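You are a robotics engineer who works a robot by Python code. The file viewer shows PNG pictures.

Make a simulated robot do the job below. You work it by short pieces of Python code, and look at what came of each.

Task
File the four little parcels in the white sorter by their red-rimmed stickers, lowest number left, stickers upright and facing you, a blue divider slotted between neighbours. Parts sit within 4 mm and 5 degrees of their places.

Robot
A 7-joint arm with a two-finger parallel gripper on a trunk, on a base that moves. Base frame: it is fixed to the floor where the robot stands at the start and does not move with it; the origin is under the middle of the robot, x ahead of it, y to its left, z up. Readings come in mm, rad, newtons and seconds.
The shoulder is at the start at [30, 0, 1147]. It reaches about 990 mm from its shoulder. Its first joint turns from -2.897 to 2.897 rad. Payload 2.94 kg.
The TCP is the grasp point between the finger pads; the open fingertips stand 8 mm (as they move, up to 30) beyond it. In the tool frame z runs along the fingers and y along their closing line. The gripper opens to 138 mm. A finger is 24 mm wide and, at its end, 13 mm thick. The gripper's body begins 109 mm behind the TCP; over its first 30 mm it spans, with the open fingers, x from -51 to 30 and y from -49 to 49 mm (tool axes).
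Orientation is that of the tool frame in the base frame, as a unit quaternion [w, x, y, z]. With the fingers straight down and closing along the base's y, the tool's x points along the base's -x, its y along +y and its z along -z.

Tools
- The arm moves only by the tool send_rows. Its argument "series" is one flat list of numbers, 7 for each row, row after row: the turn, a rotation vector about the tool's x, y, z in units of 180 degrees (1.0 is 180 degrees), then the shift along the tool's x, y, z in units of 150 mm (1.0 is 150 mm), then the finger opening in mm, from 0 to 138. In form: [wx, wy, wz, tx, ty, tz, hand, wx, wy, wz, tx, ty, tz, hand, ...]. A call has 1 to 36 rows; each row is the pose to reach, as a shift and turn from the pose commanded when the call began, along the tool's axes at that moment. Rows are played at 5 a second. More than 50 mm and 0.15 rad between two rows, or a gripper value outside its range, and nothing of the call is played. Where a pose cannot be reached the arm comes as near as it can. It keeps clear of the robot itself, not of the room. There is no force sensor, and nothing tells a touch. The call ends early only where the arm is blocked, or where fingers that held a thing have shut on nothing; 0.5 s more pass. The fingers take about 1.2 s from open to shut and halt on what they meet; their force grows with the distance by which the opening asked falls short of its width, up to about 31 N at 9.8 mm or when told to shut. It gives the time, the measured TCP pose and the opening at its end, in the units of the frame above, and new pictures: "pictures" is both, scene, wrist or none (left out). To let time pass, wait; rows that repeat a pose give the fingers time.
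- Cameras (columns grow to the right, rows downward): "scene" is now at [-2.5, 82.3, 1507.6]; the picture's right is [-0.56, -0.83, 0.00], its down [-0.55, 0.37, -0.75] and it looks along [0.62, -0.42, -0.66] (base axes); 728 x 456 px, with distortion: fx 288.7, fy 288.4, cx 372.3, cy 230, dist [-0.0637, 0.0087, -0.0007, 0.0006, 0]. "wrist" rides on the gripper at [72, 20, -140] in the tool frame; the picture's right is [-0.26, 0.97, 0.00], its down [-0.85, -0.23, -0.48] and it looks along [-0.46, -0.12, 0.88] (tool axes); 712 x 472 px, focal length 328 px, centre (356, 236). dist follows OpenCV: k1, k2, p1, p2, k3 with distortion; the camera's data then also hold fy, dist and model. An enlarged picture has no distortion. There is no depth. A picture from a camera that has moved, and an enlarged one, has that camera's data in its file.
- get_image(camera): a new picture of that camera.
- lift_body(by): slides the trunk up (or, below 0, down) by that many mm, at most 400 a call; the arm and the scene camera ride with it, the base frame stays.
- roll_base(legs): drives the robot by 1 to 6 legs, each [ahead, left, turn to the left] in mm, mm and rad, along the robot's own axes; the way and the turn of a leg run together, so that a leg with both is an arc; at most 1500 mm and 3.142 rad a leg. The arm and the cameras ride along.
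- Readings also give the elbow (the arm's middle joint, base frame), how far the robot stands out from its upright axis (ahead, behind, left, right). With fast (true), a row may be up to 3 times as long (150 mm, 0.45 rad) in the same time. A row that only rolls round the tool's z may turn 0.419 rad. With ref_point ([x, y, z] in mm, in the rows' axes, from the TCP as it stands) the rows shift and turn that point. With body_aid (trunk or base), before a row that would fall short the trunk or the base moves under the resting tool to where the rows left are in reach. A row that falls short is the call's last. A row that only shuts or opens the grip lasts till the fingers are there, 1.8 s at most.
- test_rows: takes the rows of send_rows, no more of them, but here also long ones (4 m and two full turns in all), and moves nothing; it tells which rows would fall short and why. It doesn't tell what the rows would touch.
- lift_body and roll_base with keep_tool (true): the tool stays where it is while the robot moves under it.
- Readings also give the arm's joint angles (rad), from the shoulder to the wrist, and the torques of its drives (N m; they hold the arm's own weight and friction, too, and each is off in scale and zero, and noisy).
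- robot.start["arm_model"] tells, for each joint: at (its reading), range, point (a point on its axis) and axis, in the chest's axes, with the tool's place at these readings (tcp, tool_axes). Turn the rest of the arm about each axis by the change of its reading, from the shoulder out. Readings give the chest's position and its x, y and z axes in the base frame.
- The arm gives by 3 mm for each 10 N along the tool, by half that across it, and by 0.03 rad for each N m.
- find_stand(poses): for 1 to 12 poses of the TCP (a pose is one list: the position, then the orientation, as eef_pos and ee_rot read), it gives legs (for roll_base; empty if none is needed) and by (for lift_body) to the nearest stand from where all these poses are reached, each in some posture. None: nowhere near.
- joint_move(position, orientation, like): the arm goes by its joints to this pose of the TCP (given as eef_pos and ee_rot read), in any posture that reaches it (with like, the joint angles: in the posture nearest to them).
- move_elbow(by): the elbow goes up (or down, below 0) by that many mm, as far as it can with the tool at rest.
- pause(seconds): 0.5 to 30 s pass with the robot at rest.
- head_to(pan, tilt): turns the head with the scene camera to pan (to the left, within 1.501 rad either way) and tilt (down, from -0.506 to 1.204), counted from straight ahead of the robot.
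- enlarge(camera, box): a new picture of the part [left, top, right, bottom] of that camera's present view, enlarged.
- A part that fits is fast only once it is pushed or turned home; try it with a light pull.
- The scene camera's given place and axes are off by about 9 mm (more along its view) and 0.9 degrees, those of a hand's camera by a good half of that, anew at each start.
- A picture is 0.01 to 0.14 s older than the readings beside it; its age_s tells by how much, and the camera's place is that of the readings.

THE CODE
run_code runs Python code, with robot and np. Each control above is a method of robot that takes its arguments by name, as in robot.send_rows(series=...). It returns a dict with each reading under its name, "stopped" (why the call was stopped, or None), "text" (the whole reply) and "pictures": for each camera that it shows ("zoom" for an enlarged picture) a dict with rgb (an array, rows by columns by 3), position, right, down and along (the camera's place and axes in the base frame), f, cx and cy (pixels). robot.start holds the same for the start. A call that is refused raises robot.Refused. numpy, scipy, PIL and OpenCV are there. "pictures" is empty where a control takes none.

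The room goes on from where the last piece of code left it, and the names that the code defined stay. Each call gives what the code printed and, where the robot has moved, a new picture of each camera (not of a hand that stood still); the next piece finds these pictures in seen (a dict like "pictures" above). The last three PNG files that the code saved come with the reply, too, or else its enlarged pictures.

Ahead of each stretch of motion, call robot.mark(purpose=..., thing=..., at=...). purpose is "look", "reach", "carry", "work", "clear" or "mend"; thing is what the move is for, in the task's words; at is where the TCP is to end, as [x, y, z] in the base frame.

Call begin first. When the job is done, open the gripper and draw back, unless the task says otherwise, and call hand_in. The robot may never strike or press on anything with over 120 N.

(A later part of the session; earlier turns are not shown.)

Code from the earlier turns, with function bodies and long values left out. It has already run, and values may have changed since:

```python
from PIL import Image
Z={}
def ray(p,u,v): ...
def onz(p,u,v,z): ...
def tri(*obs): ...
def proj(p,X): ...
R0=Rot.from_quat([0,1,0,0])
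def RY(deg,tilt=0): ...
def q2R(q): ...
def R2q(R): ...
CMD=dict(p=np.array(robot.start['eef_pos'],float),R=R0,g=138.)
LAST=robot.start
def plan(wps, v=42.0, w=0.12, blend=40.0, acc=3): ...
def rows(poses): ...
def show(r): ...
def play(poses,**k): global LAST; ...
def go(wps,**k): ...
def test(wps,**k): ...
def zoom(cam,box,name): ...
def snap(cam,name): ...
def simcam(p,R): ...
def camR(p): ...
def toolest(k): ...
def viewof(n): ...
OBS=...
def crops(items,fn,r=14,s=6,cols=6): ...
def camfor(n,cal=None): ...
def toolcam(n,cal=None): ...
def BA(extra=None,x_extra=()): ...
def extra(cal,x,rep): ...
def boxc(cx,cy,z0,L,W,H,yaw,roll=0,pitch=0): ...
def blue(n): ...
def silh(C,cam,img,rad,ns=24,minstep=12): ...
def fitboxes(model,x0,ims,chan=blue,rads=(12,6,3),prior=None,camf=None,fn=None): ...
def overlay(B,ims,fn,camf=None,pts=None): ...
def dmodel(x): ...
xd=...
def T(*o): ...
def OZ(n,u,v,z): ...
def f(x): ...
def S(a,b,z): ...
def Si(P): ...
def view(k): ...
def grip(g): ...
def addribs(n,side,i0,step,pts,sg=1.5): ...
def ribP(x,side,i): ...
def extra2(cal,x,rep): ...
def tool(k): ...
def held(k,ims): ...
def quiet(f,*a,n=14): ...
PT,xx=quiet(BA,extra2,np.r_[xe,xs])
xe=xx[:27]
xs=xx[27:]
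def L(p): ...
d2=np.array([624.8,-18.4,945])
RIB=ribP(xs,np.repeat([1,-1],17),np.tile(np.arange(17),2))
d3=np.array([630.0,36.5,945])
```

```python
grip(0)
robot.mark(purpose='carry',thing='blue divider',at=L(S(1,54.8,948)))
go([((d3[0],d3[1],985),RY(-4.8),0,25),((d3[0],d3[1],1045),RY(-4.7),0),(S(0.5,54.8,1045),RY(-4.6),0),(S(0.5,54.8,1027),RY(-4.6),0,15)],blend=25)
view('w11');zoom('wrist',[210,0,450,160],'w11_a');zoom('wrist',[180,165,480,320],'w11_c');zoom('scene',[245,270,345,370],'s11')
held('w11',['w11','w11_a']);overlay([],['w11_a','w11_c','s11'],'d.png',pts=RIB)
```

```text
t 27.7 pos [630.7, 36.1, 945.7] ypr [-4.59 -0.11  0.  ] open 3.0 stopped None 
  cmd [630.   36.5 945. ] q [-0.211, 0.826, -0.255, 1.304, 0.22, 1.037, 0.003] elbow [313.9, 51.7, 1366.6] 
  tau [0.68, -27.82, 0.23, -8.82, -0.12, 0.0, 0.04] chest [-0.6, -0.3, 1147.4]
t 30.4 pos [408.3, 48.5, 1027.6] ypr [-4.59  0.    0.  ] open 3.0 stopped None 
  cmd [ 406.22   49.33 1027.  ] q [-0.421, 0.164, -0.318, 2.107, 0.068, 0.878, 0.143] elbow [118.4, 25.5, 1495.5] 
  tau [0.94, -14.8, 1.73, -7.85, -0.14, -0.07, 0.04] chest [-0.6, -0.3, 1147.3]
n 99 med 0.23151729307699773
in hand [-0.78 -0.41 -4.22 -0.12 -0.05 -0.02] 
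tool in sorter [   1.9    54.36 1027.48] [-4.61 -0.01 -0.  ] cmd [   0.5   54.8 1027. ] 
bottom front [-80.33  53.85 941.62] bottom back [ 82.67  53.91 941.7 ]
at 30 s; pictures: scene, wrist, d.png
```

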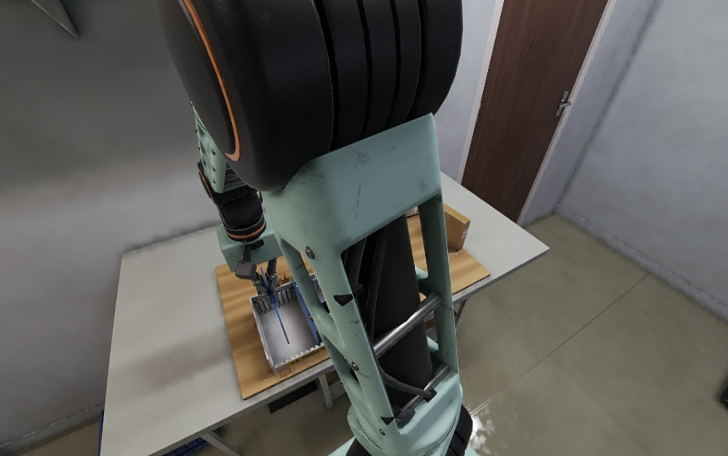

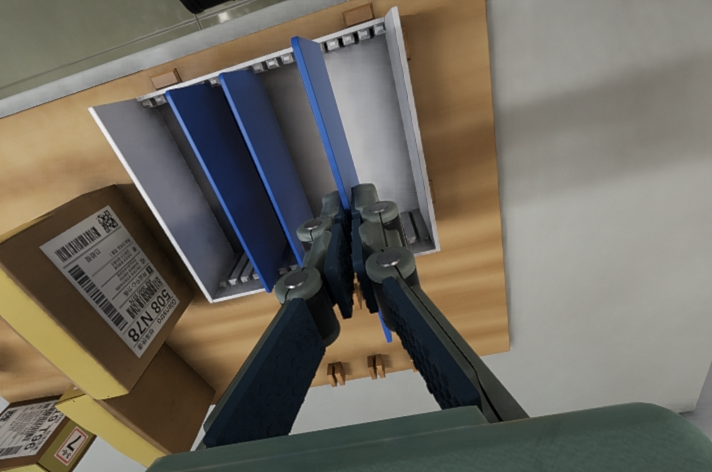

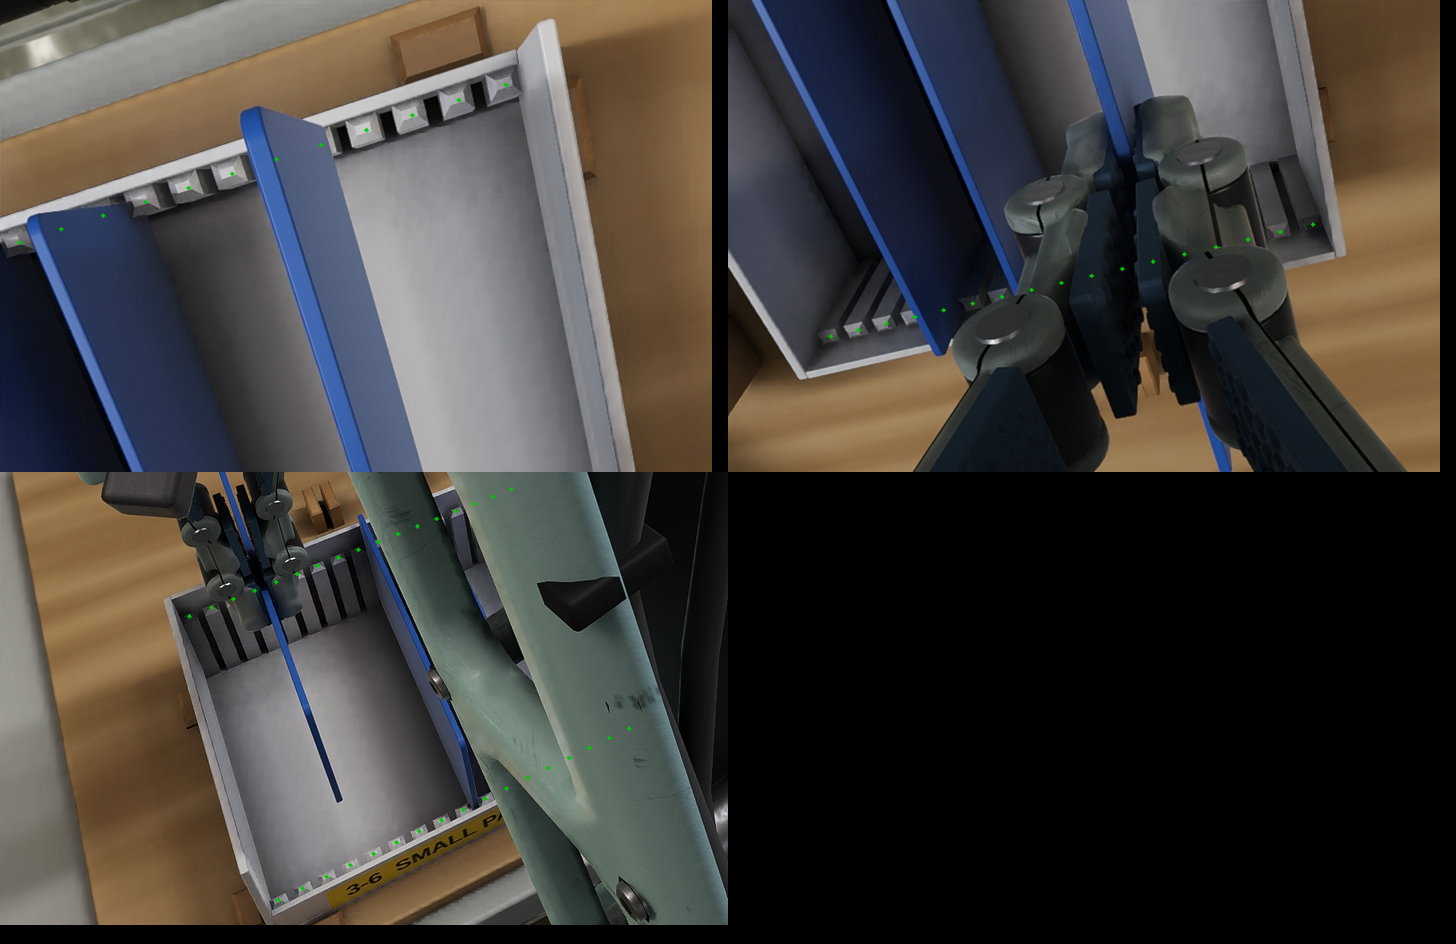

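```python
robot.mark(purpose='work',thing='blue divider',at=L(S(0.2,54.8,947.5)))
go([(S(-0.8,54.8,1021),RY(-4.6),0,7),(S(0.2,54.8,980),RY(-4.6),0,11),(S(0.2,54.8,947.5),RY(-4.6),0,8)],blend=3,acc=2)
view('w12');zoom('wrist',[210,0,450,160],'w12_a');zoom('wrist',[100,195,520,400],'w12_c');zoom('scene',[245,270,345,370],'s12')
held('w12',['w12','w12_a']);overlay([],['w12_a','w12_c','s12'],'d.png',pts=RIB)
```

```text
t 32.9 pos [406.8, 48.3, 949.3] ypr [-4.59  0.    0.  ] open 3.0 stopped None 
  cmd [405.92  49.35 947.5 ] q [-0.38, 0.318, -0.284, 2.185, 0.147, 0.656, 0.075] elbow [169.5, 44.8, 1477.0] 
  tau [1.62, -12.97, 1.38, -4.48, 0.01, -0.23, -0.04] chest [-1.0, -0.3, 1147.5]
n 81 med 0.270821103642465
in hand [-0.67 -0.52 -4.24 -0.31 -0.07  0.04] 
tool in sorter [  0.83  54.21 948.79] [-4.61 -0.    0.07] cmd [  0.2  54.8 947.5] 
bottom front [-81.38  53.94 863.  ] bottom back [ 81.62  53.44 862.9 ]
at 33 s; pictures: scene, wrist, d.png
```

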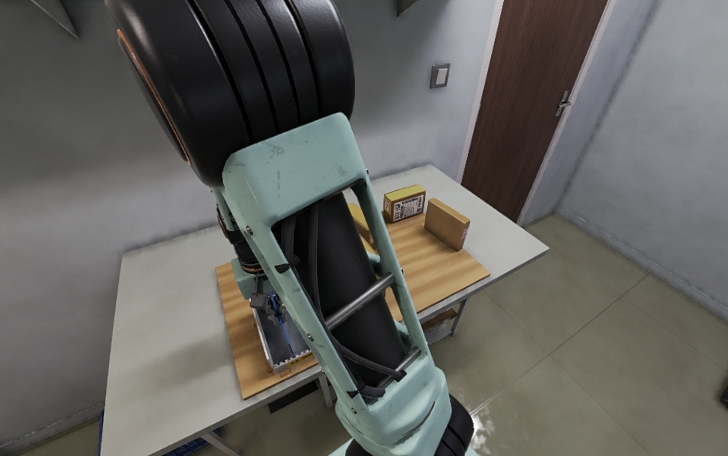

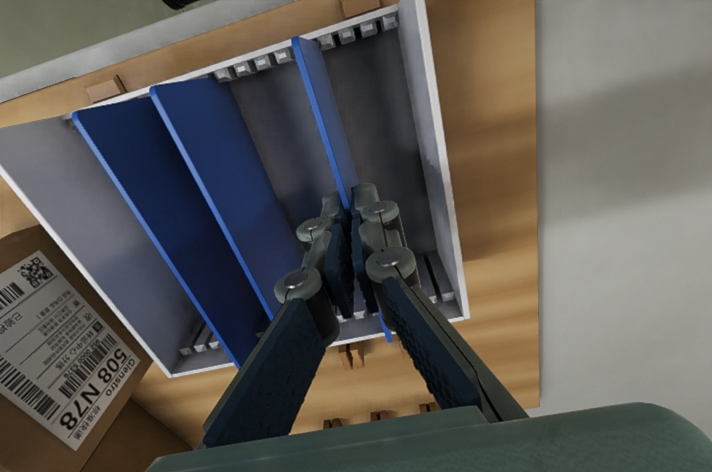

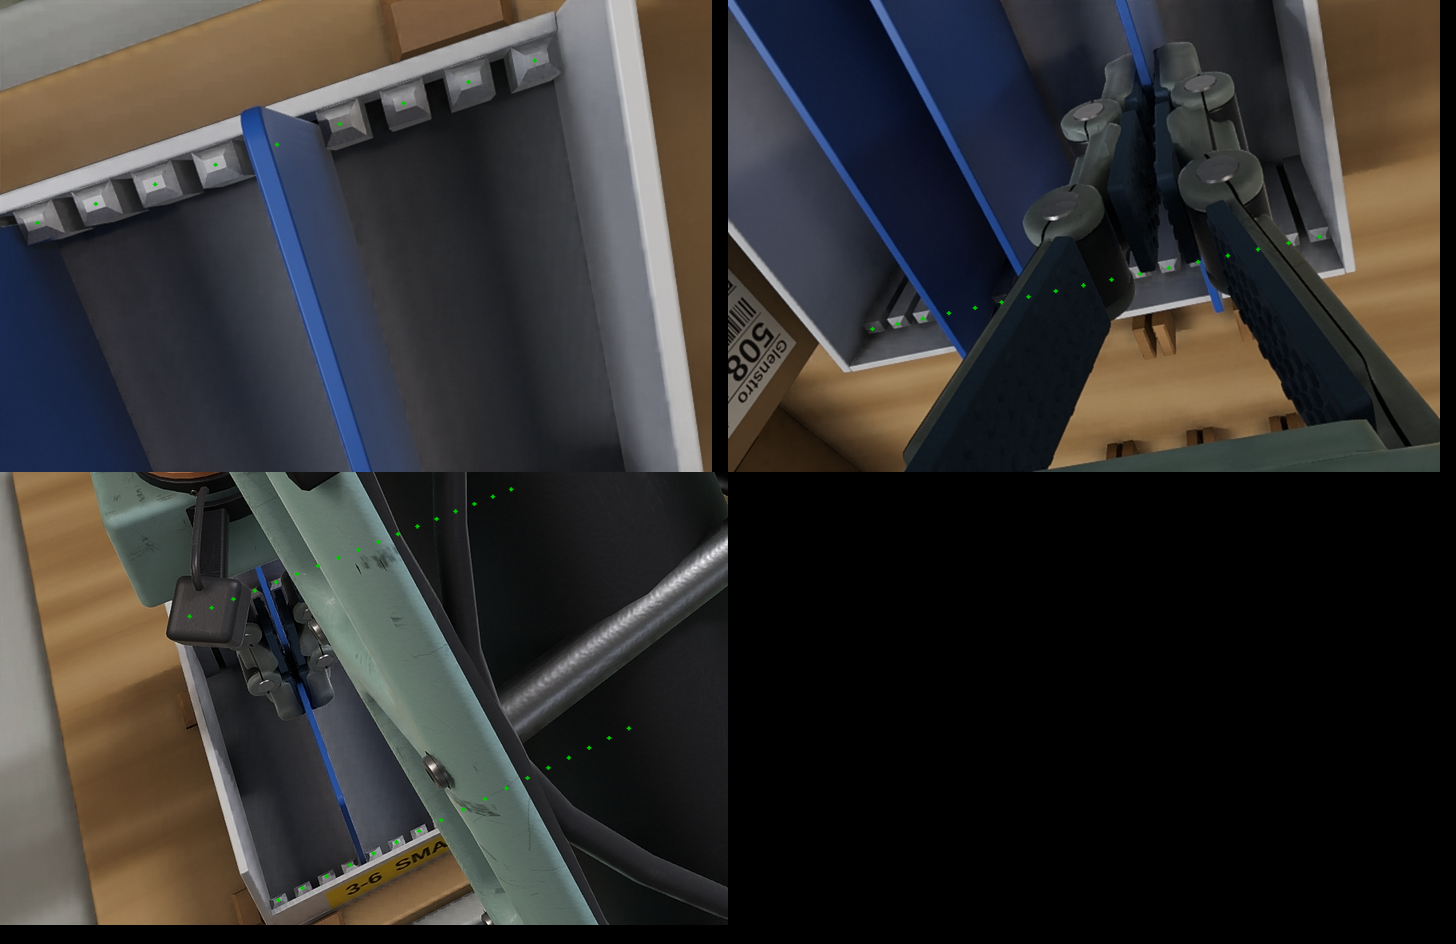

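```python
def onx(n,u,v,x):
    o,d=ray(toolcam(n),u,v);return o+d*(x-o[0])/d[0]
print('caps g=3',[onx('w4_b',u,v,13.15) for u,v in[(175,83),(319,47),(143,202),(342,155)]],xe.reshape(-1,3)[[0,1,5,6]])
robot.mark(purpose='clear',thing='blue divider',at=L(S(0.2,54.8,1040)))
grip(20)
robot.mark(purpose='reach',thing='parcel 21',at=[595.5,-288.8,972])
go([(S(0.2,54.8,1045),RY(-4.6),24,34),((595.5,-288.8,1050),RY(4.9),76),((595.5,-288.8,1010),RY(4.9),76,25)],blend=35)
view('w13');zoom('wrist',[220,30,480,200],'w13_a');zoom('wrist',[220,170,520,370],'w13_b')
P21=[595.7,-289,860,142,49,97.3,4.9]
overlay([boxc(*P21)],['w13_a','w13_b'],'d.png')
```

```text
caps g=3 [array([ 13.15, -15.45,  -9.64]), array([13.15, 14.57, -9.78]), array([ 13.15, -15.25, -50.02]), array([ 13.15,  15.91, -49.67])] [[ 12.88  31.2   -6.1 ]
 [ 12.51  32.43 -45.88]
 [ 12.94  83.3  -27.69]
 [ 12.59  84.35 -67.67]]
t 33.7 pos [406.1, 47.4, 948.0] ypr [-4.59  0.    0.  ] open 20.3 stopped None 
  cmd [405.92  49.35 947.5 ] q [-0.379, 0.319, -0.283, 2.19, 0.15, 0.648, 0.072] elbow [167.2, 44.6, 1477.9] 
  tau [0.49, -16.55, 0.78, -6.59, -0.08, 0.02, 0.07] chest [-0.6, -0.3, 1147.3]
t 37.4 pos [595.7, -292.4, 1010.8] ypr [4.93 0.11 0.12] open 74.1 stopped None 
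  cmd [ 595.5 -288.8 1010. ] q [0.302, 0.876, -0.354, 1.031, 0.283, 1.279, -0.703] elbow [310.2, -101.2, 1349.9] 
  tau [-0.04, -29.31, -0.42, -8.48, -0.09, -0.07, 0.09] chest [-0.7, -0.3, 1147.4]
at 37 s; pictures: scene, wrist, d.png
```

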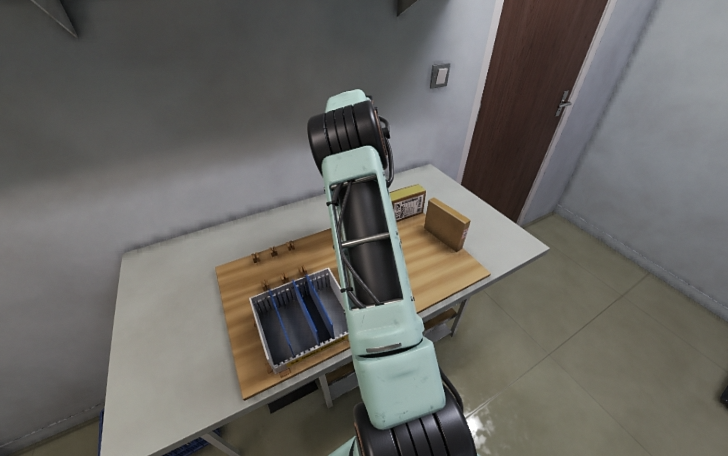

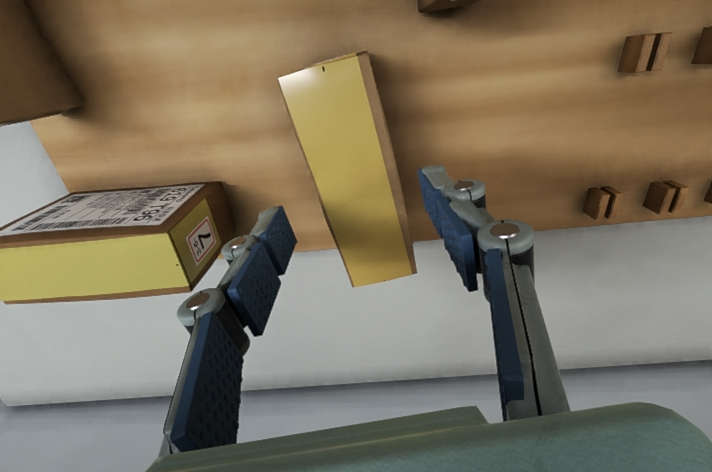

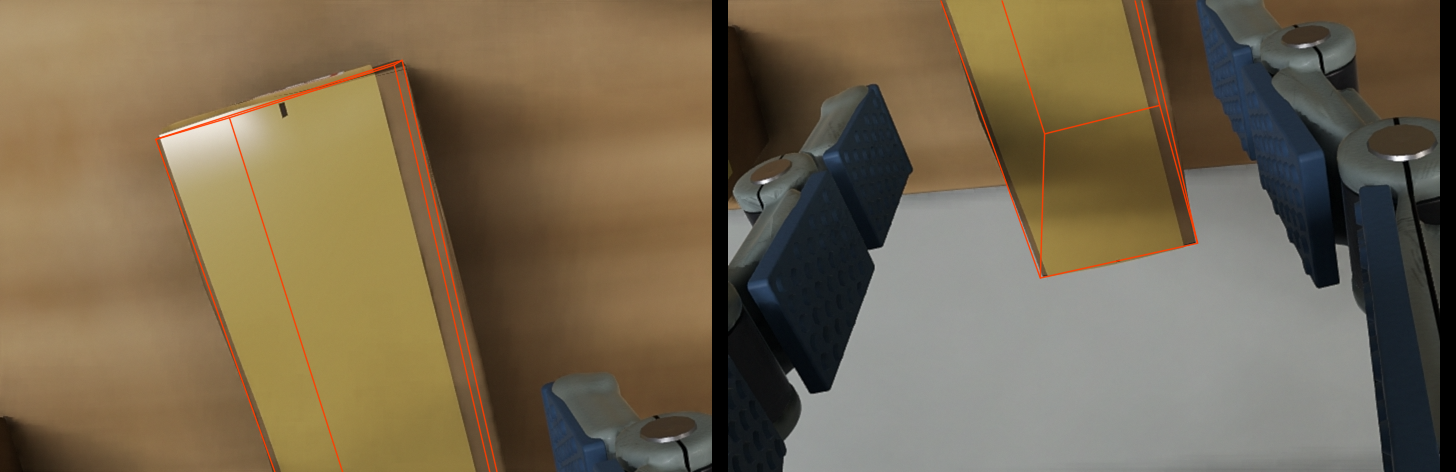

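```python
zoom('scene',[245,265,355,372],'s13')
def smodel(x): return [boxc(*S(x[2*i],b,0)[:2],x[2*i+1],163,2.9,81.6,xs[2]) for i,b in enumerate((54,-6,-42))]
print(fitboxes(smodel,[0,864]*3,['s13','w12','w12_c'],rads=(6,3)));overlay(smodel([0,864]*3),['s13'],'d.png')
tp,tR=tool('w13');print(tp,(tR*R0.inv()).as_euler('ZYX',degrees=True),LAST['robot x, y, heading'])
print('tips',onx('w13_b',148,85,12),onx('w13_b',185,169,-12))
C=np.array([OZ('w13_a',158,135,957),OZ('w13_a',405,62,957),OZ('w13_b',315,278,957),OZ('w13_b',468,243,957)]);print(C,C.mean(0),np.degrees(np.arctan2(*(C[2:].mean(0)-C[:2].mean(0))[1::-1])))
print(T(('w13_a',283,110),*OBS['21f']),OZ('w13_a',283,110,PT['21f'][2]),PT['21f'],OZ('w13_b',390,261,PT['21b'][2]),PT['21b'])
```

```text
n 451 med 0.4881365304737081
[  0.04 864.5    0.69 865.12   0.44 864.92]
[ 595.63 -290.87 1010.4 ] [4.86 0.09 0.02] [0.4, 2.1, 0.002]
tips [ 12.   -37.39  25.87] [-12.   -37.6   27.46]
[[ 526.51 -318.83  957.  ]
 [ 523.32 -270.1   957.  ]
 [ 669.11 -306.48  957.  ]
 [ 664.6  -258.83  957.  ]] [ 595.88 -288.56  957.  ] 4.754383027940579
[ 526.89 -294.75  957.91    0.65] [ 526.81 -294.11  957.86] [ 526.93 -295.    957.86] [ 666.6  -282.78  957.44] [ 666.56 -283.34  957.44]
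at 37 s; pictures: d.png
```

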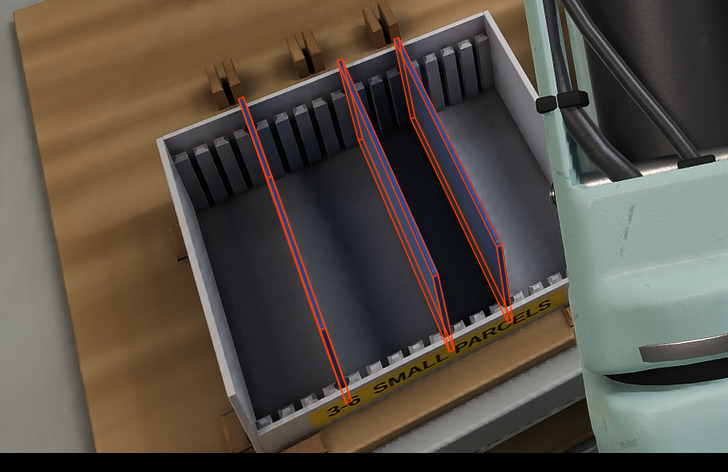

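```python
g21=np.array([595.7,-286.6,972.2])
go([(g21,RY(4.8),68,16)],acc=2)
grip(40)
view('w14');zoom('wrist',[200,0,500,200],'w14_a')
```

```text
t 38.6 pos [595.4, -288.6, 973.2] ypr [4.93 0.11 0.12] open 69.2 stopped None 
  cmd [ 595.7 -286.6  972.2] q [0.297, 0.908, -0.342, 1.08, 0.288, 1.199, -0.707] elbow [316.2, -96.3, 1344.0] 
  tau [0.64, -29.66, 0.03, -8.45, -0.12, -0.08, -0.03] chest [-0.6, -0.3, 1147.4]
t 39.5 pos [595.2, -288.6, 973.0] ypr [4.81 0.11 0.  ] open 53.0 stopped None 
  cmd [ 595.7 -286.6  972.2] q [0.297, 0.908, -0.344, 1.082, 0.286, 1.197, -0.703] elbow [316.2, -96.3, 1344.0] 
  tau [-0.97, -28.81, 0.09, -8.86, 0.09, -0.03, 0.05] chest [-0.8, -0.4, 1147.4]
at 39 s; pictures: scene, wrist, 112_zoom.png
```

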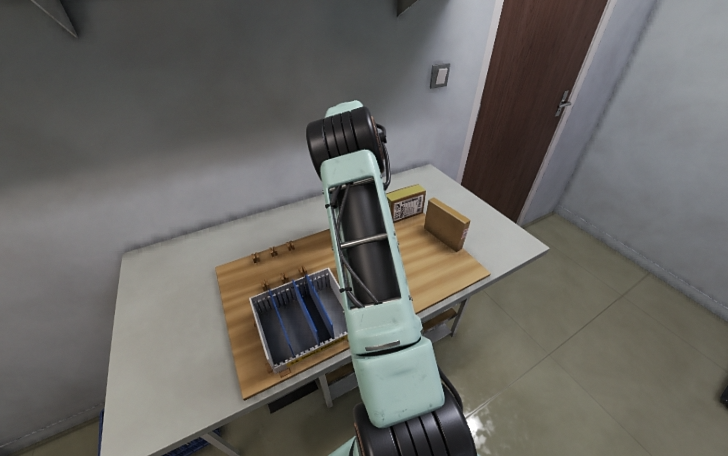

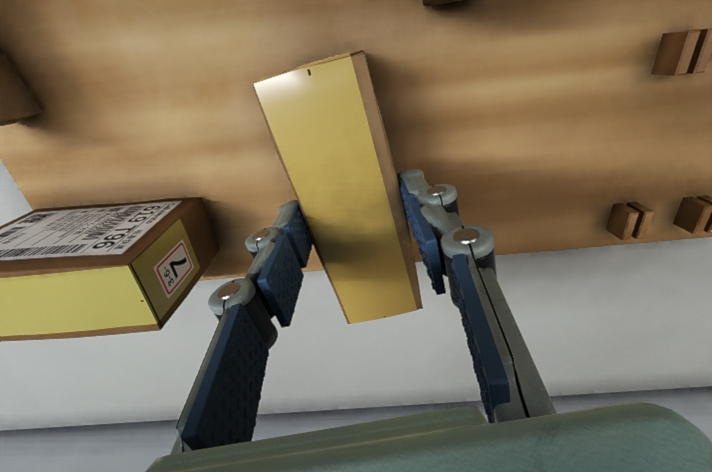

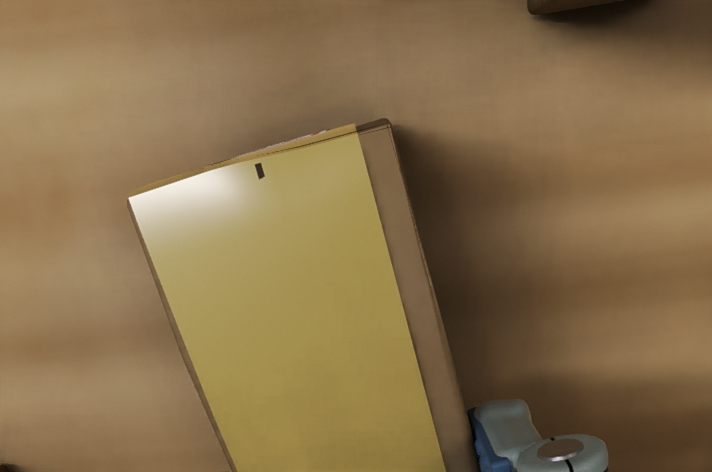

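```python
robot.mark(purpose='carry',thing='parcel 21',at=L(S(0,-71.3,976)))
go([(g21+[0,0,30],RY(4.8),40,20),((590,-280,1125),RY(4.8),40,36),(S(-0.5,-71.3,1125),RY(-4.7),40,36),(S(-0.5,-71.3,1067),RY(-4.7),40,22)],blend=30)
view('w15');zoom('wrist',[200,0,500,200],'w15_a');zoom('wrist',[430,140,640,280],'w15_c');zoom('wrist',[250,200,500,360],'w15_b');zoom('scene',[280,255,380,355],'s15')
overlay(smodel([0,864.5]*3),['w15_a','w15_c','w15_b','s15'],'d.png',pts=RIB)
```

```text
t 43.4 pos [395.3, -76.4, 1068.6] ypr [-4.59  0.12  0.11] open 53.0 stopped None 
  cmd [ 394.8   -76.26 1067.  ] q [-0.148, 0.084, -0.375, 2.072, 0.038, 0.995, -0.168] elbow [94.3, -0.5, 1503.2] 
  tau [0.32, -13.04, 1.36, -8.82, -0.15, -0.05, 0.13] chest [-0.5, -0.3, 1147.2]
at 43 s; pictures: scene, wrist, d.png
```

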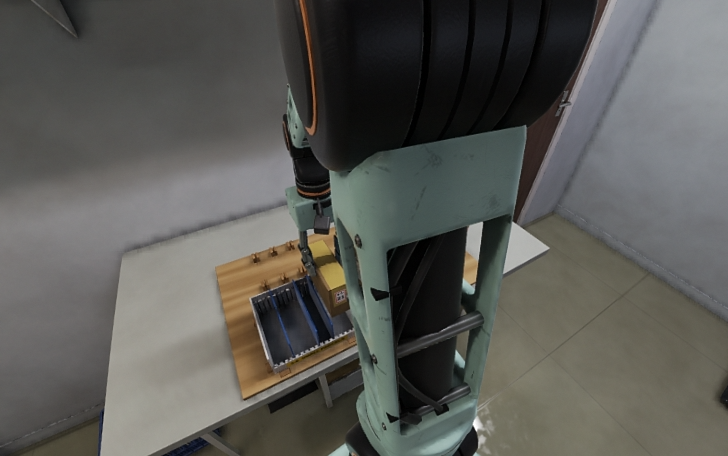

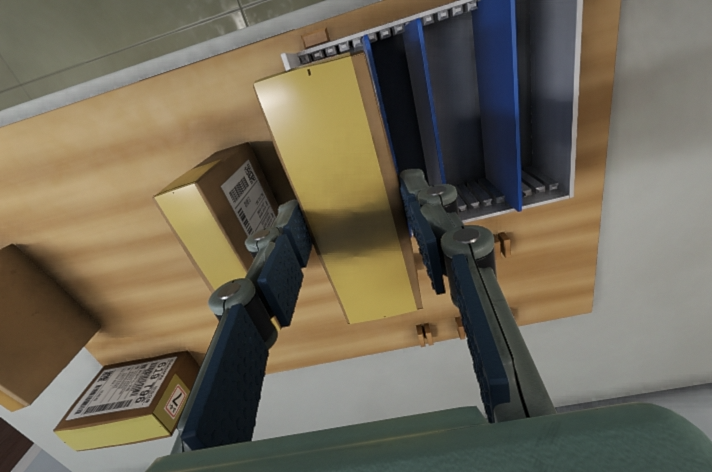

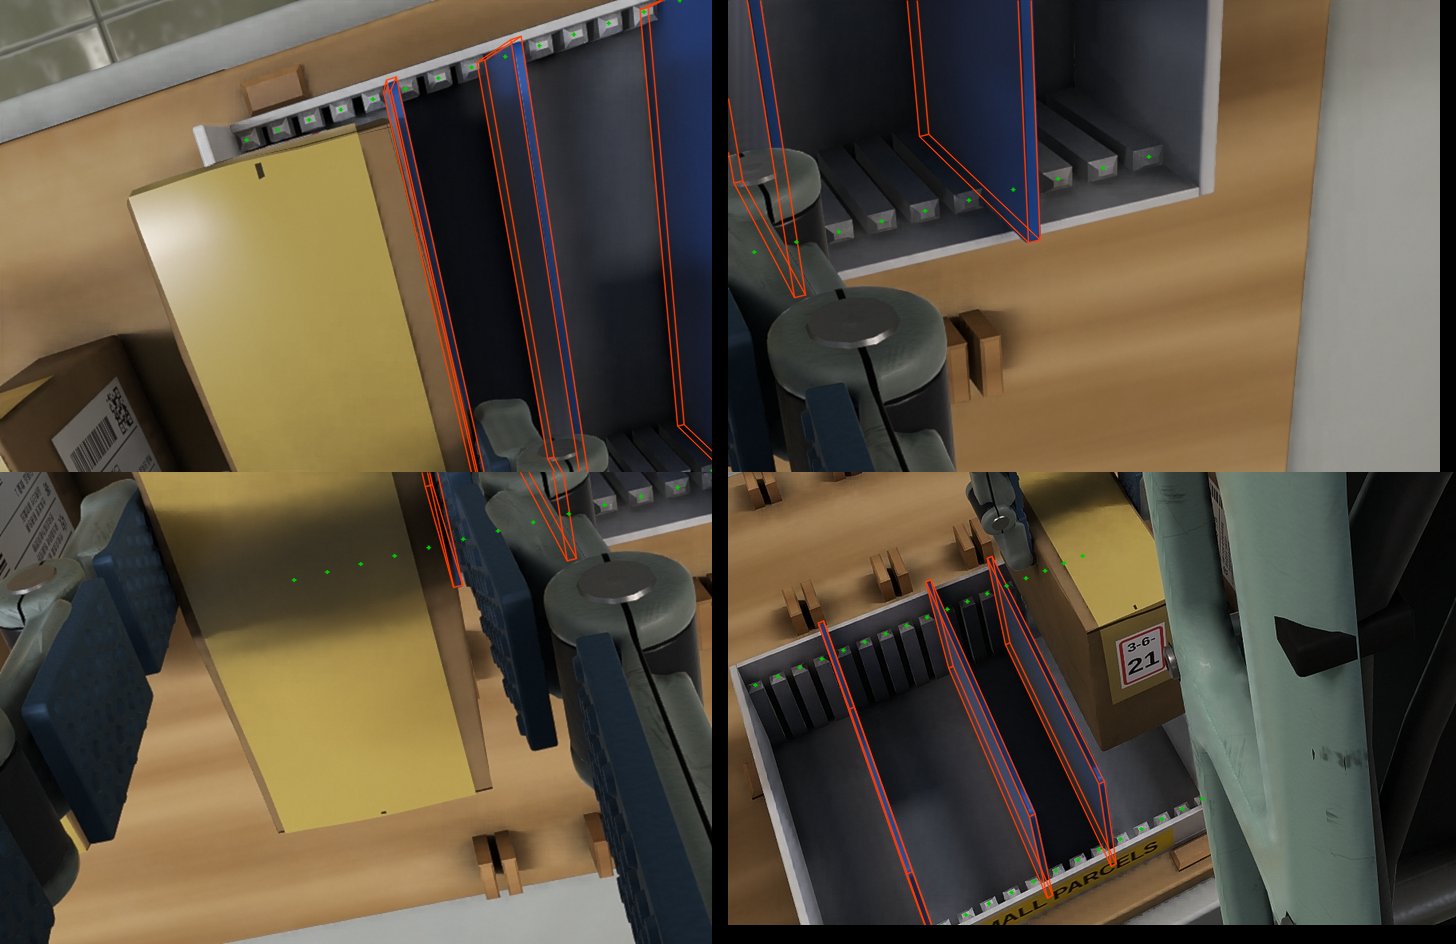

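```python
tp,tR=tool('w15');print(Si(tp),(tR*R0.inv()).as_euler('ZYX',degrees=True))
print('divider shift',Si(fitboxes(lambda x:[c+x for c in smodel([0.3,864.7]*3)],[0,0,0],['w15_a','w15_c'],rads=(5,3))+[xs[0],xs[1],0]))
zt=tp[2]-15.7
print(Si(np.array([OZ('w15_a',129,200,zt),OZ('w15_a',393,124,zt),OZ('w15_b',279,361,zt),OZ('w15_b',492,318,zt)])))
print('scene top FL',Si(OZ('s15',359,159,zt)),'bottom FL',Si(OZ('s15',375,278,zt-97)))
```

```text
[  -0.08  -71.32 1067.88] [-4.62  0.04  0.08]
n 110 med 0.37527388334804745
divider shift [ 0.69  0.28 -0.32]
[[ -71.36  -95.64 1052.18]
 [ -70.2   -46.64 1052.18]
 [  70.38  -94.96 1052.18]
 [  70.53  -47.69 1052.18]]
scene top FL [ -72.28  -48.17 1052.18] bottom FL [-70.98 -48.22 955.18]
at 43 s; pictures: none, as the robot has not moved
```

```python
go([(S(0,-71.8,1058),RY(-4.7),40,9),(S(0,-71.7,1038),RY(-4.7),40,10),(S(0,-71.4,990),RY(-4.7),40,17),(S(0,-71.4,976),RY(-4.7),40,9)],blend=3,acc=2)
view('w16');zoom('wrist',[200,0,500,200],'w16_a');zoom('wrist',[200,160,520,370],'w16_b');zoom('scene',[280,265,370,360],'s16')
```

```text
t 45.5 pos [395.9, -75.8, 979.3] ypr [-4.59  0.13  0.34] open 53.0 stopped None 
  cmd [395.29 -76.4  976.  ] q [-0.108, 0.248, -0.349, 2.18, 0.134, 0.735, -0.255] elbow [149.2, -0.2, 1488.8] 
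  tau [0.74, -13.18, 1.88, -7.04, -0.19, -0.24, 0.19] chest [-1.0, -0.3, 1147.3]
at 45 s; pictures: scene, wrist, 123_zoom.png, 124_zoom.png, 125_zoom.png
```

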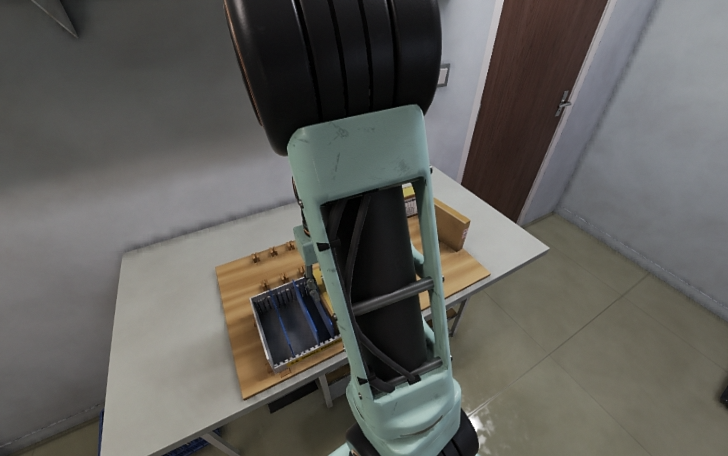

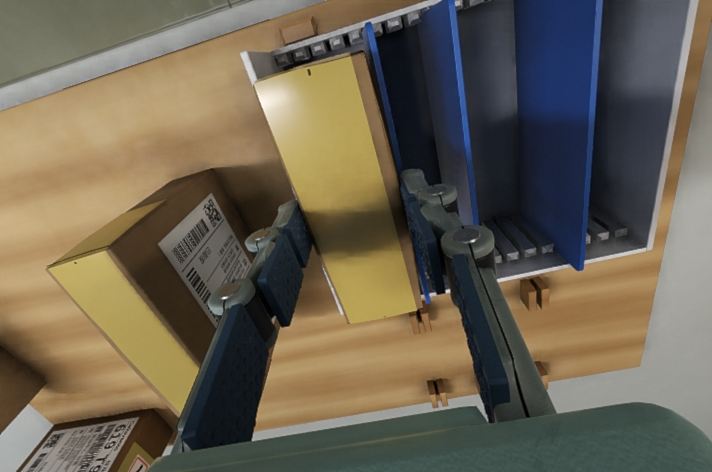

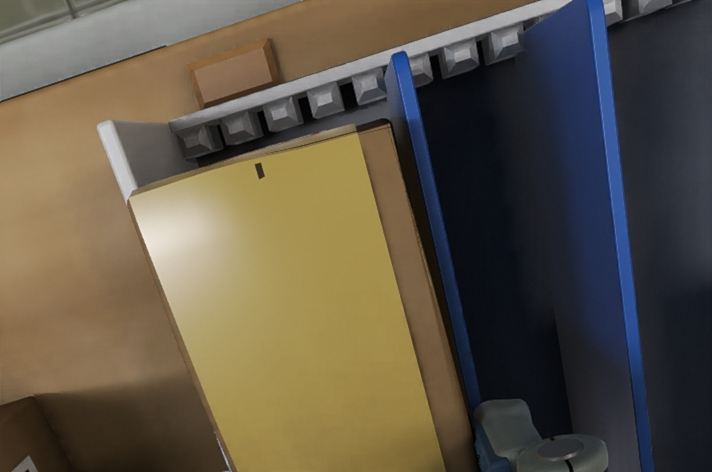

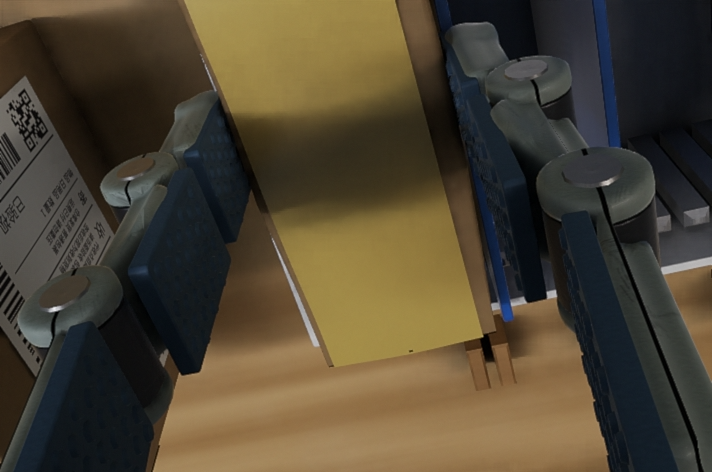

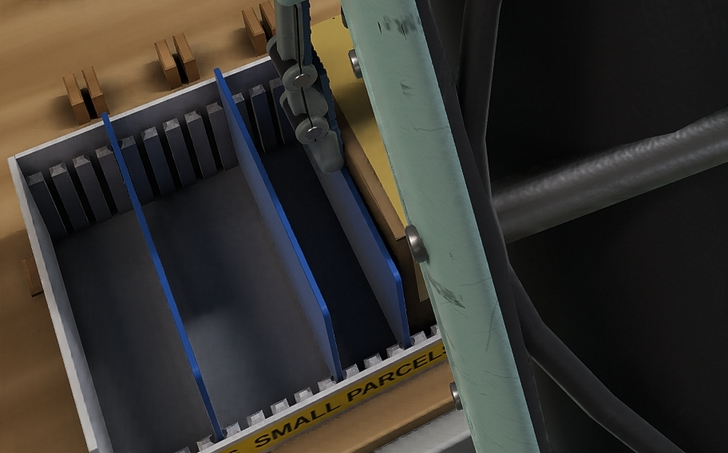

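```python
p7=np.array([616.9,-488.1,976.5]);p12=np.array([446.3,-519,990]);p4=np.array([433,-204,995])
ps=[(p7,RY(-95.7)),(p7+[0,0,150],RY(-95.7)),(S(0,24,980),RY(-4.7)),(S(0,78,1000),RY(-4.7)),(p12,RY(3.4)),(p4,RY(177.5))]
print(robot.find_stand(poses=[L(p)+[float(v) for v in R2q(R)] for p,R in ps])['text'])
test([(S(0,-71.4,1050),RY(-4.7),70),(p7+[0,0,70],RY(-95.7),70),(p7,RY(-95.7),70)])
print('legs',[OZ('w0',u,v,0) for u,v in[(290,181),(484,146),(606,124)]],OZ('s2',329,407,0),OZ('s2',453,335,0))
print('table edge',[OZ('w0',u,v,848) for u,v in[(126,253),(480,192),(700,152)]],OZ('s2',549,249,848),OZ('s2',160,450,848))
zoom('scene',[370,230,728,456],'s16b')
```

```text
legs: [[75.0, -300.0, 0.0]]
by: 0.0
19 would fall short: row 14, 15, 16, 17, 18, 19 (row 14: the arm is stretched; short by 4.0 mm and 0.017 rad; no clear posture reaches the last pose from here; it does with the base 200.0 mm ahead and 0.0 to the left; it does with the tool turned by [-0.052, -0.524, 0.0] rad about the base axes; with body_aid the robot looks for a place from which the rows are in reach)
legs [array([ 414.5 , -790.08,    0.  ]), array([481.52, -30.46,   0.  ]), array([520.09, 406.14,   0.  ])] [471.43 -20.37   0.  ] [ 413.24 -785.31    0.  ]
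table edge [array([ 214.31, -805.05,  848.  ]), array([ 256.59, -296.05,  848.  ]), array([275.91, -29.66, 848.  ])] [ 214.87 -802.31  848.  ] [307.77 350.73 848.  ]
at 45 s; pictures: scene, wrist, 129_zoom.png
```

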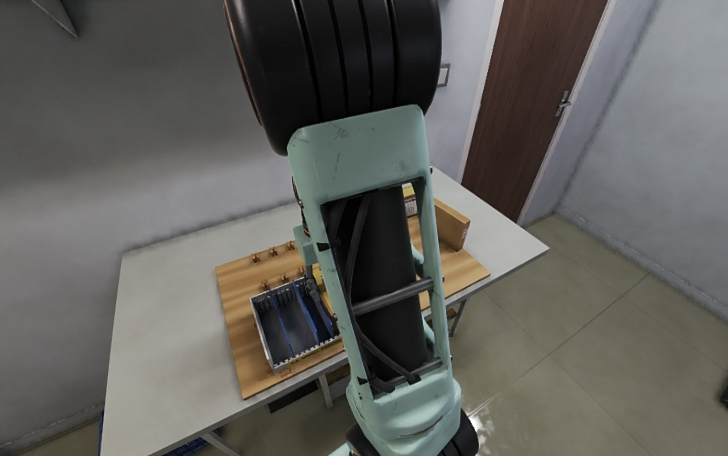

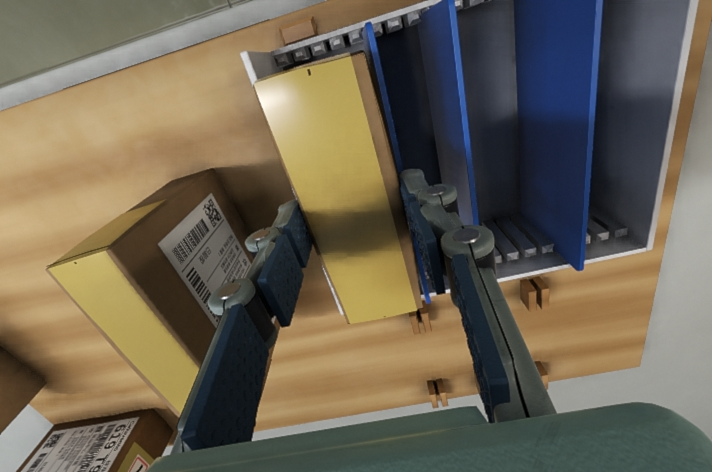

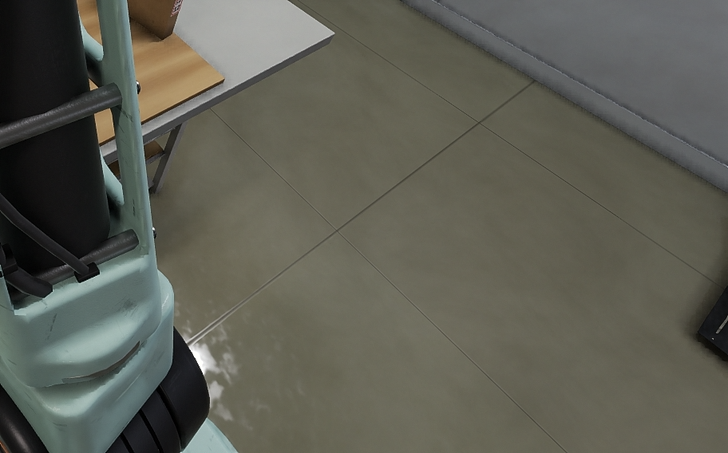

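```python
robot.mark(purpose='clear',thing='parcel 21',at=L(S(0,-71.4,1050)))
grip(68)
robot.mark(purpose='reach',thing='parcel 7',at=L(p7))
go([(S(0,-71.4,1052),RY(-4.7),70,30),((540,-170,1052),RY(-55),74),(p7+[10,210,50],RY(-95.7),76)],blend=30,w=.14)
before=LAST
r=robot.roll_base(legs=[[-10,-210,0]]);LAST=r;print(r['text'])
```

```text
t 46.0 pos [397.2, -76.9, 975.9] ypr [-4.7   0.13  0.34] open 68.2 stopped None 
  cmd [395.29 -76.4  976.  ] q [-0.11, 0.251, -0.349, 2.182, 0.133, 0.731, -0.248] elbow [149.2, 0.2, 1484.4] 
  tau [0.03, -14.15, 1.62, -6.74, -0.09, -0.05, 0.06] chest [-0.4, -0.4, 1147.1]
t 50.0 pos [629.5, -278.4, 1027.4] ypr [-95.84  -0.16   0.01] open 77.2 stopped None 
  cmd [ 626.9 -278.1 1026.5] q [0.204, 0.995, -0.597, 0.827, 0.492, 1.428, 1.038] elbow [339.0, -82.9, 1322.3] 
  tau [0.24, -31.08, -1.31, -7.92, -0.13, -0.09, -0.04] chest [-0.6, -0.3, 1147.3]
t: 52.5
eef_pos: [619.1, -486.3, 1028.9]
ee_rot: [0.001, 0.741, 0.671, -0.001]
opening: 77.2
joint angles: [0.204, 0.995, -0.597, 0.827, 0.492, 1.426, 1.037]
joint torques: [-0.04, -30.96, -1.58, -8.02, -0.12, -0.1, 0.1]
elbow: [328.0, -289.5, 1317.5]
trunk travel left (down, up): [-367.0, 87.0]
robot x, y, heading: [-4.7, -207.8, 0.001]
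stands out: [691.0, 283.0, 283.0, 330.0]
chest position: [-9.6, -207.7, 1145.7]
chest axes: [[1.0, 0.0, 0.0], [0.0, 1.0, -0.0002], [0.0, 0.0002, 1.0]]
head pan, tilt: [-0.597, 0.721]
at 53 s; pictures: scene, wrist
```

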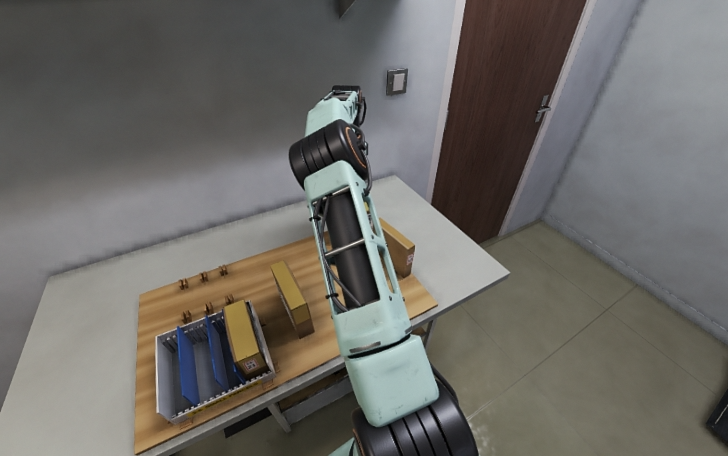

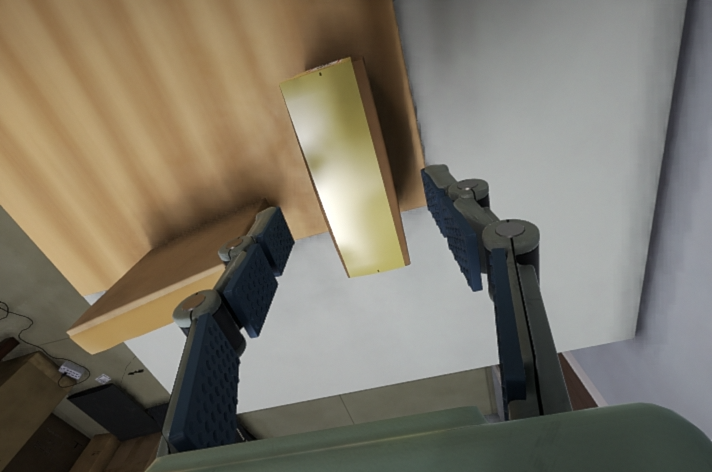

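```python
CMD['p']=CMD['p']+[-9.7,-207.7,0]
view('w17');zoom('wrist',[230,30,450,175],'w17_a');zoom('wrist',[260,170,480,315],'w17_b');zoom('scene',[140,285,290,430],'s17')
tp,tR=tool('w17');print(tp,(tR*R0.inv()).as_euler('ZYX',degrees=True),CMD['p'],Z['s17']['position'],camR(Z['s17']).as_euler('ZYX',degrees=True))
P7=[616.9,-488.1,860,142,49,101,-95.7]
overlay([boxc(*P7)],['w17_a','w17_b'],'d.png',pts=np.array([PT['7f'],PT['7b']]))
overlay(smodel([0.3,864.7]*3)+[boxc(*S(0,-72,864.5),142,49,97.3,xs[2])],['s17'],'e.png',pts=RIB)
Image.fromarray(np.hstack([Z['w17_a']['rgb'],Z['w17_b']['rgb']])).save('f.png')
```

```text
[ 618.34 -485.97 1027.65] [-95.71  -0.12   0.03] [ 617.2 -485.8 1026.5] [ -12.7 -124.9 1507.5] [-124.23   -0.01 -131.29]
at 53 s; pictures: d.png, e.png, f.png
```

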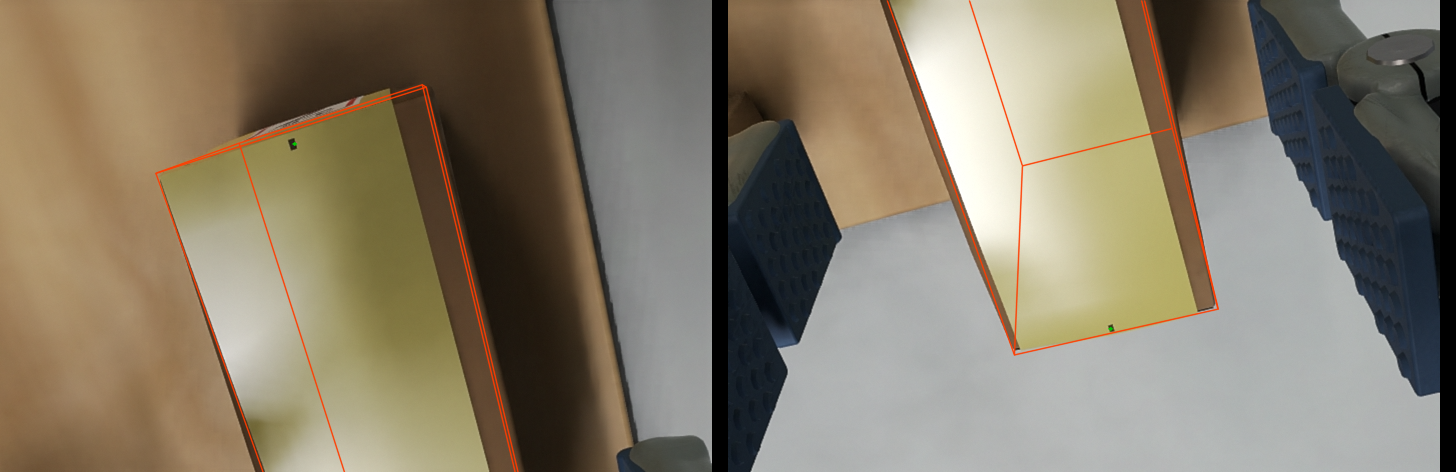

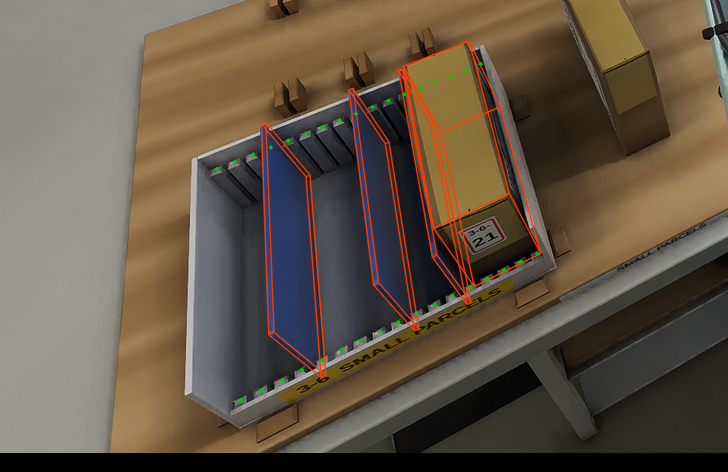

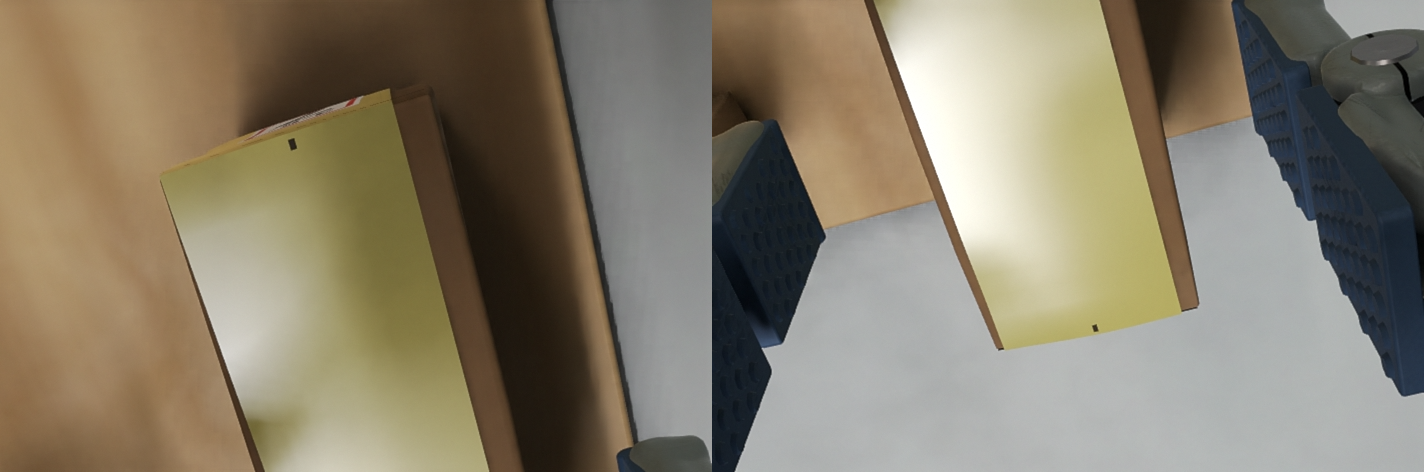

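```python
g7=np.array([615.9,-487.8,972.5])
go([(g7,RY(-95.7),70,18)],acc=2)
grip(40)
view('w18')
test([(g7+[0,0,30],RY(-95.7),40,20),((595,-430,1125),RY(-85),40,36),(S(-0.5,24.3,1125),RY(-4.7),40,38),(S(-0.5,24.3,1067),RY(-4.7),40,22)],blend=35)
```

```text
t 54.0 pos [618.0, -489.5, 972.7] ypr [-95.84  -0.17  -0.15] open 69.9 stopped None 
  cmd [ 615.9 -487.8  972.5] q [0.197, 1.037, -0.576, 0.908, 0.503, 1.312, 1.016] elbow [333.8, -290.4, 1305.2] 
  tau [0.46, -31.35, -1.28, -7.79, -0.05, -0.07, -0.03] chest [-9.7, -208.1, 1145.7]
t 54.7 pos [617.9, -489.5, 972.8] ypr [-95.84  -0.17  -0.15] open 52.8 stopped None 
  cmd [ 615.9 -487.8  972.5] q [0.197, 1.035, -0.576, 0.909, 0.503, 1.312, 1.014] elbow [333.6, -289.0, 1304.4] 
  tau [0.69, -30.65, -1.68, -8.96, -0.05, -0.12, -0.01] chest [-9.7, -208.1, 1145.7]
23 every row is in reach
at 55 s; pictures: scene, wrist
```

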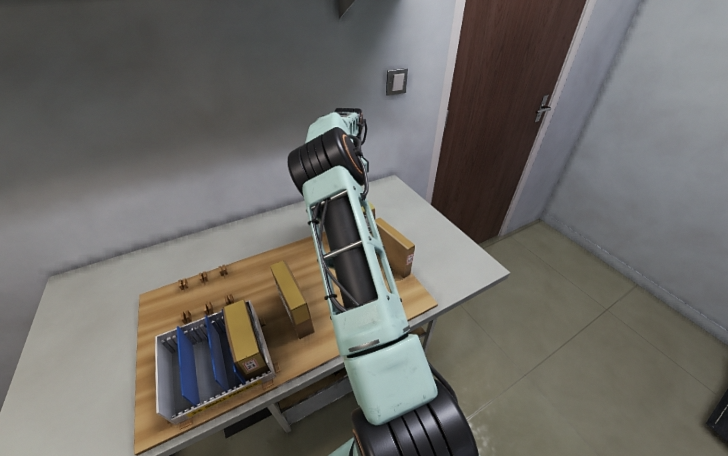

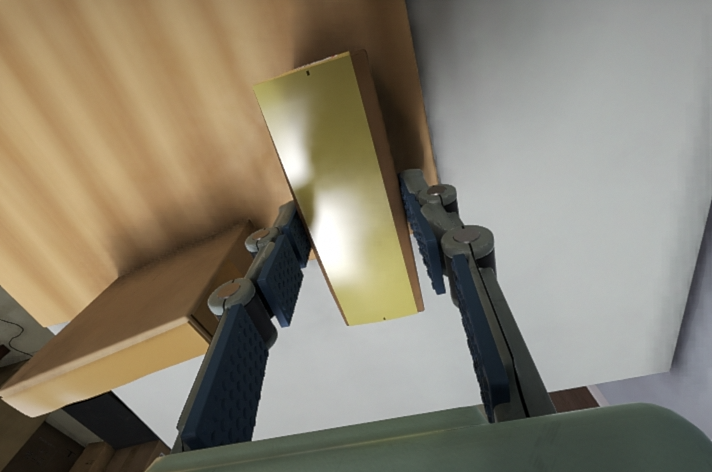

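```python
robot.mark(purpose='carry',thing='parcel 7',at=L(S(0,24,977)))
go([(g7+[0,0,30],RY(-95.7),40,20),((595,-430,1125),RY(-85),40,36),(S(-0.5,24.3,1125),RY(-4.7),40,38),(S(-0.5,24.3,1067),RY(-4.7),40,22)],blend=35)
view('w19');zoom('wrist',[200,0,500,200],'w19_a');zoom('wrist',[250,170,520,350],'w19_b');zoom('scene',[140,275,290,425],'s19')
overlay(smodel([0.3,864.7]*3),['w19_a','w19_b','s19'],'d.png',pts=RIB)
tp,tR=tool('w19');print(Si(tp),(tR*R0.inv()).as_euler('ZYX',degrees=True))
```

```text
t 59.8 pos [406.6, 19.3, 1065.1] ypr [-4.81 -0.01 -0.23] open 52.8 stopped None 
  cmd [ 402.7    19.01 1067.  ] q [-0.698, 0.274, -0.192, 1.826, 0.056, 1.051, 0.569] elbow [125.0, -129.9, 1484.0] 
  tau [0.62, -19.07, 1.32, -9.49, -0.09, 0.03, 0.06] chest [-9.6, -208.1, 1145.4]
[   1.93   24.76 1066.13] [-4.78  0.01 -0.17]
at 60 s; pictures: scene, wrist, d.png
```

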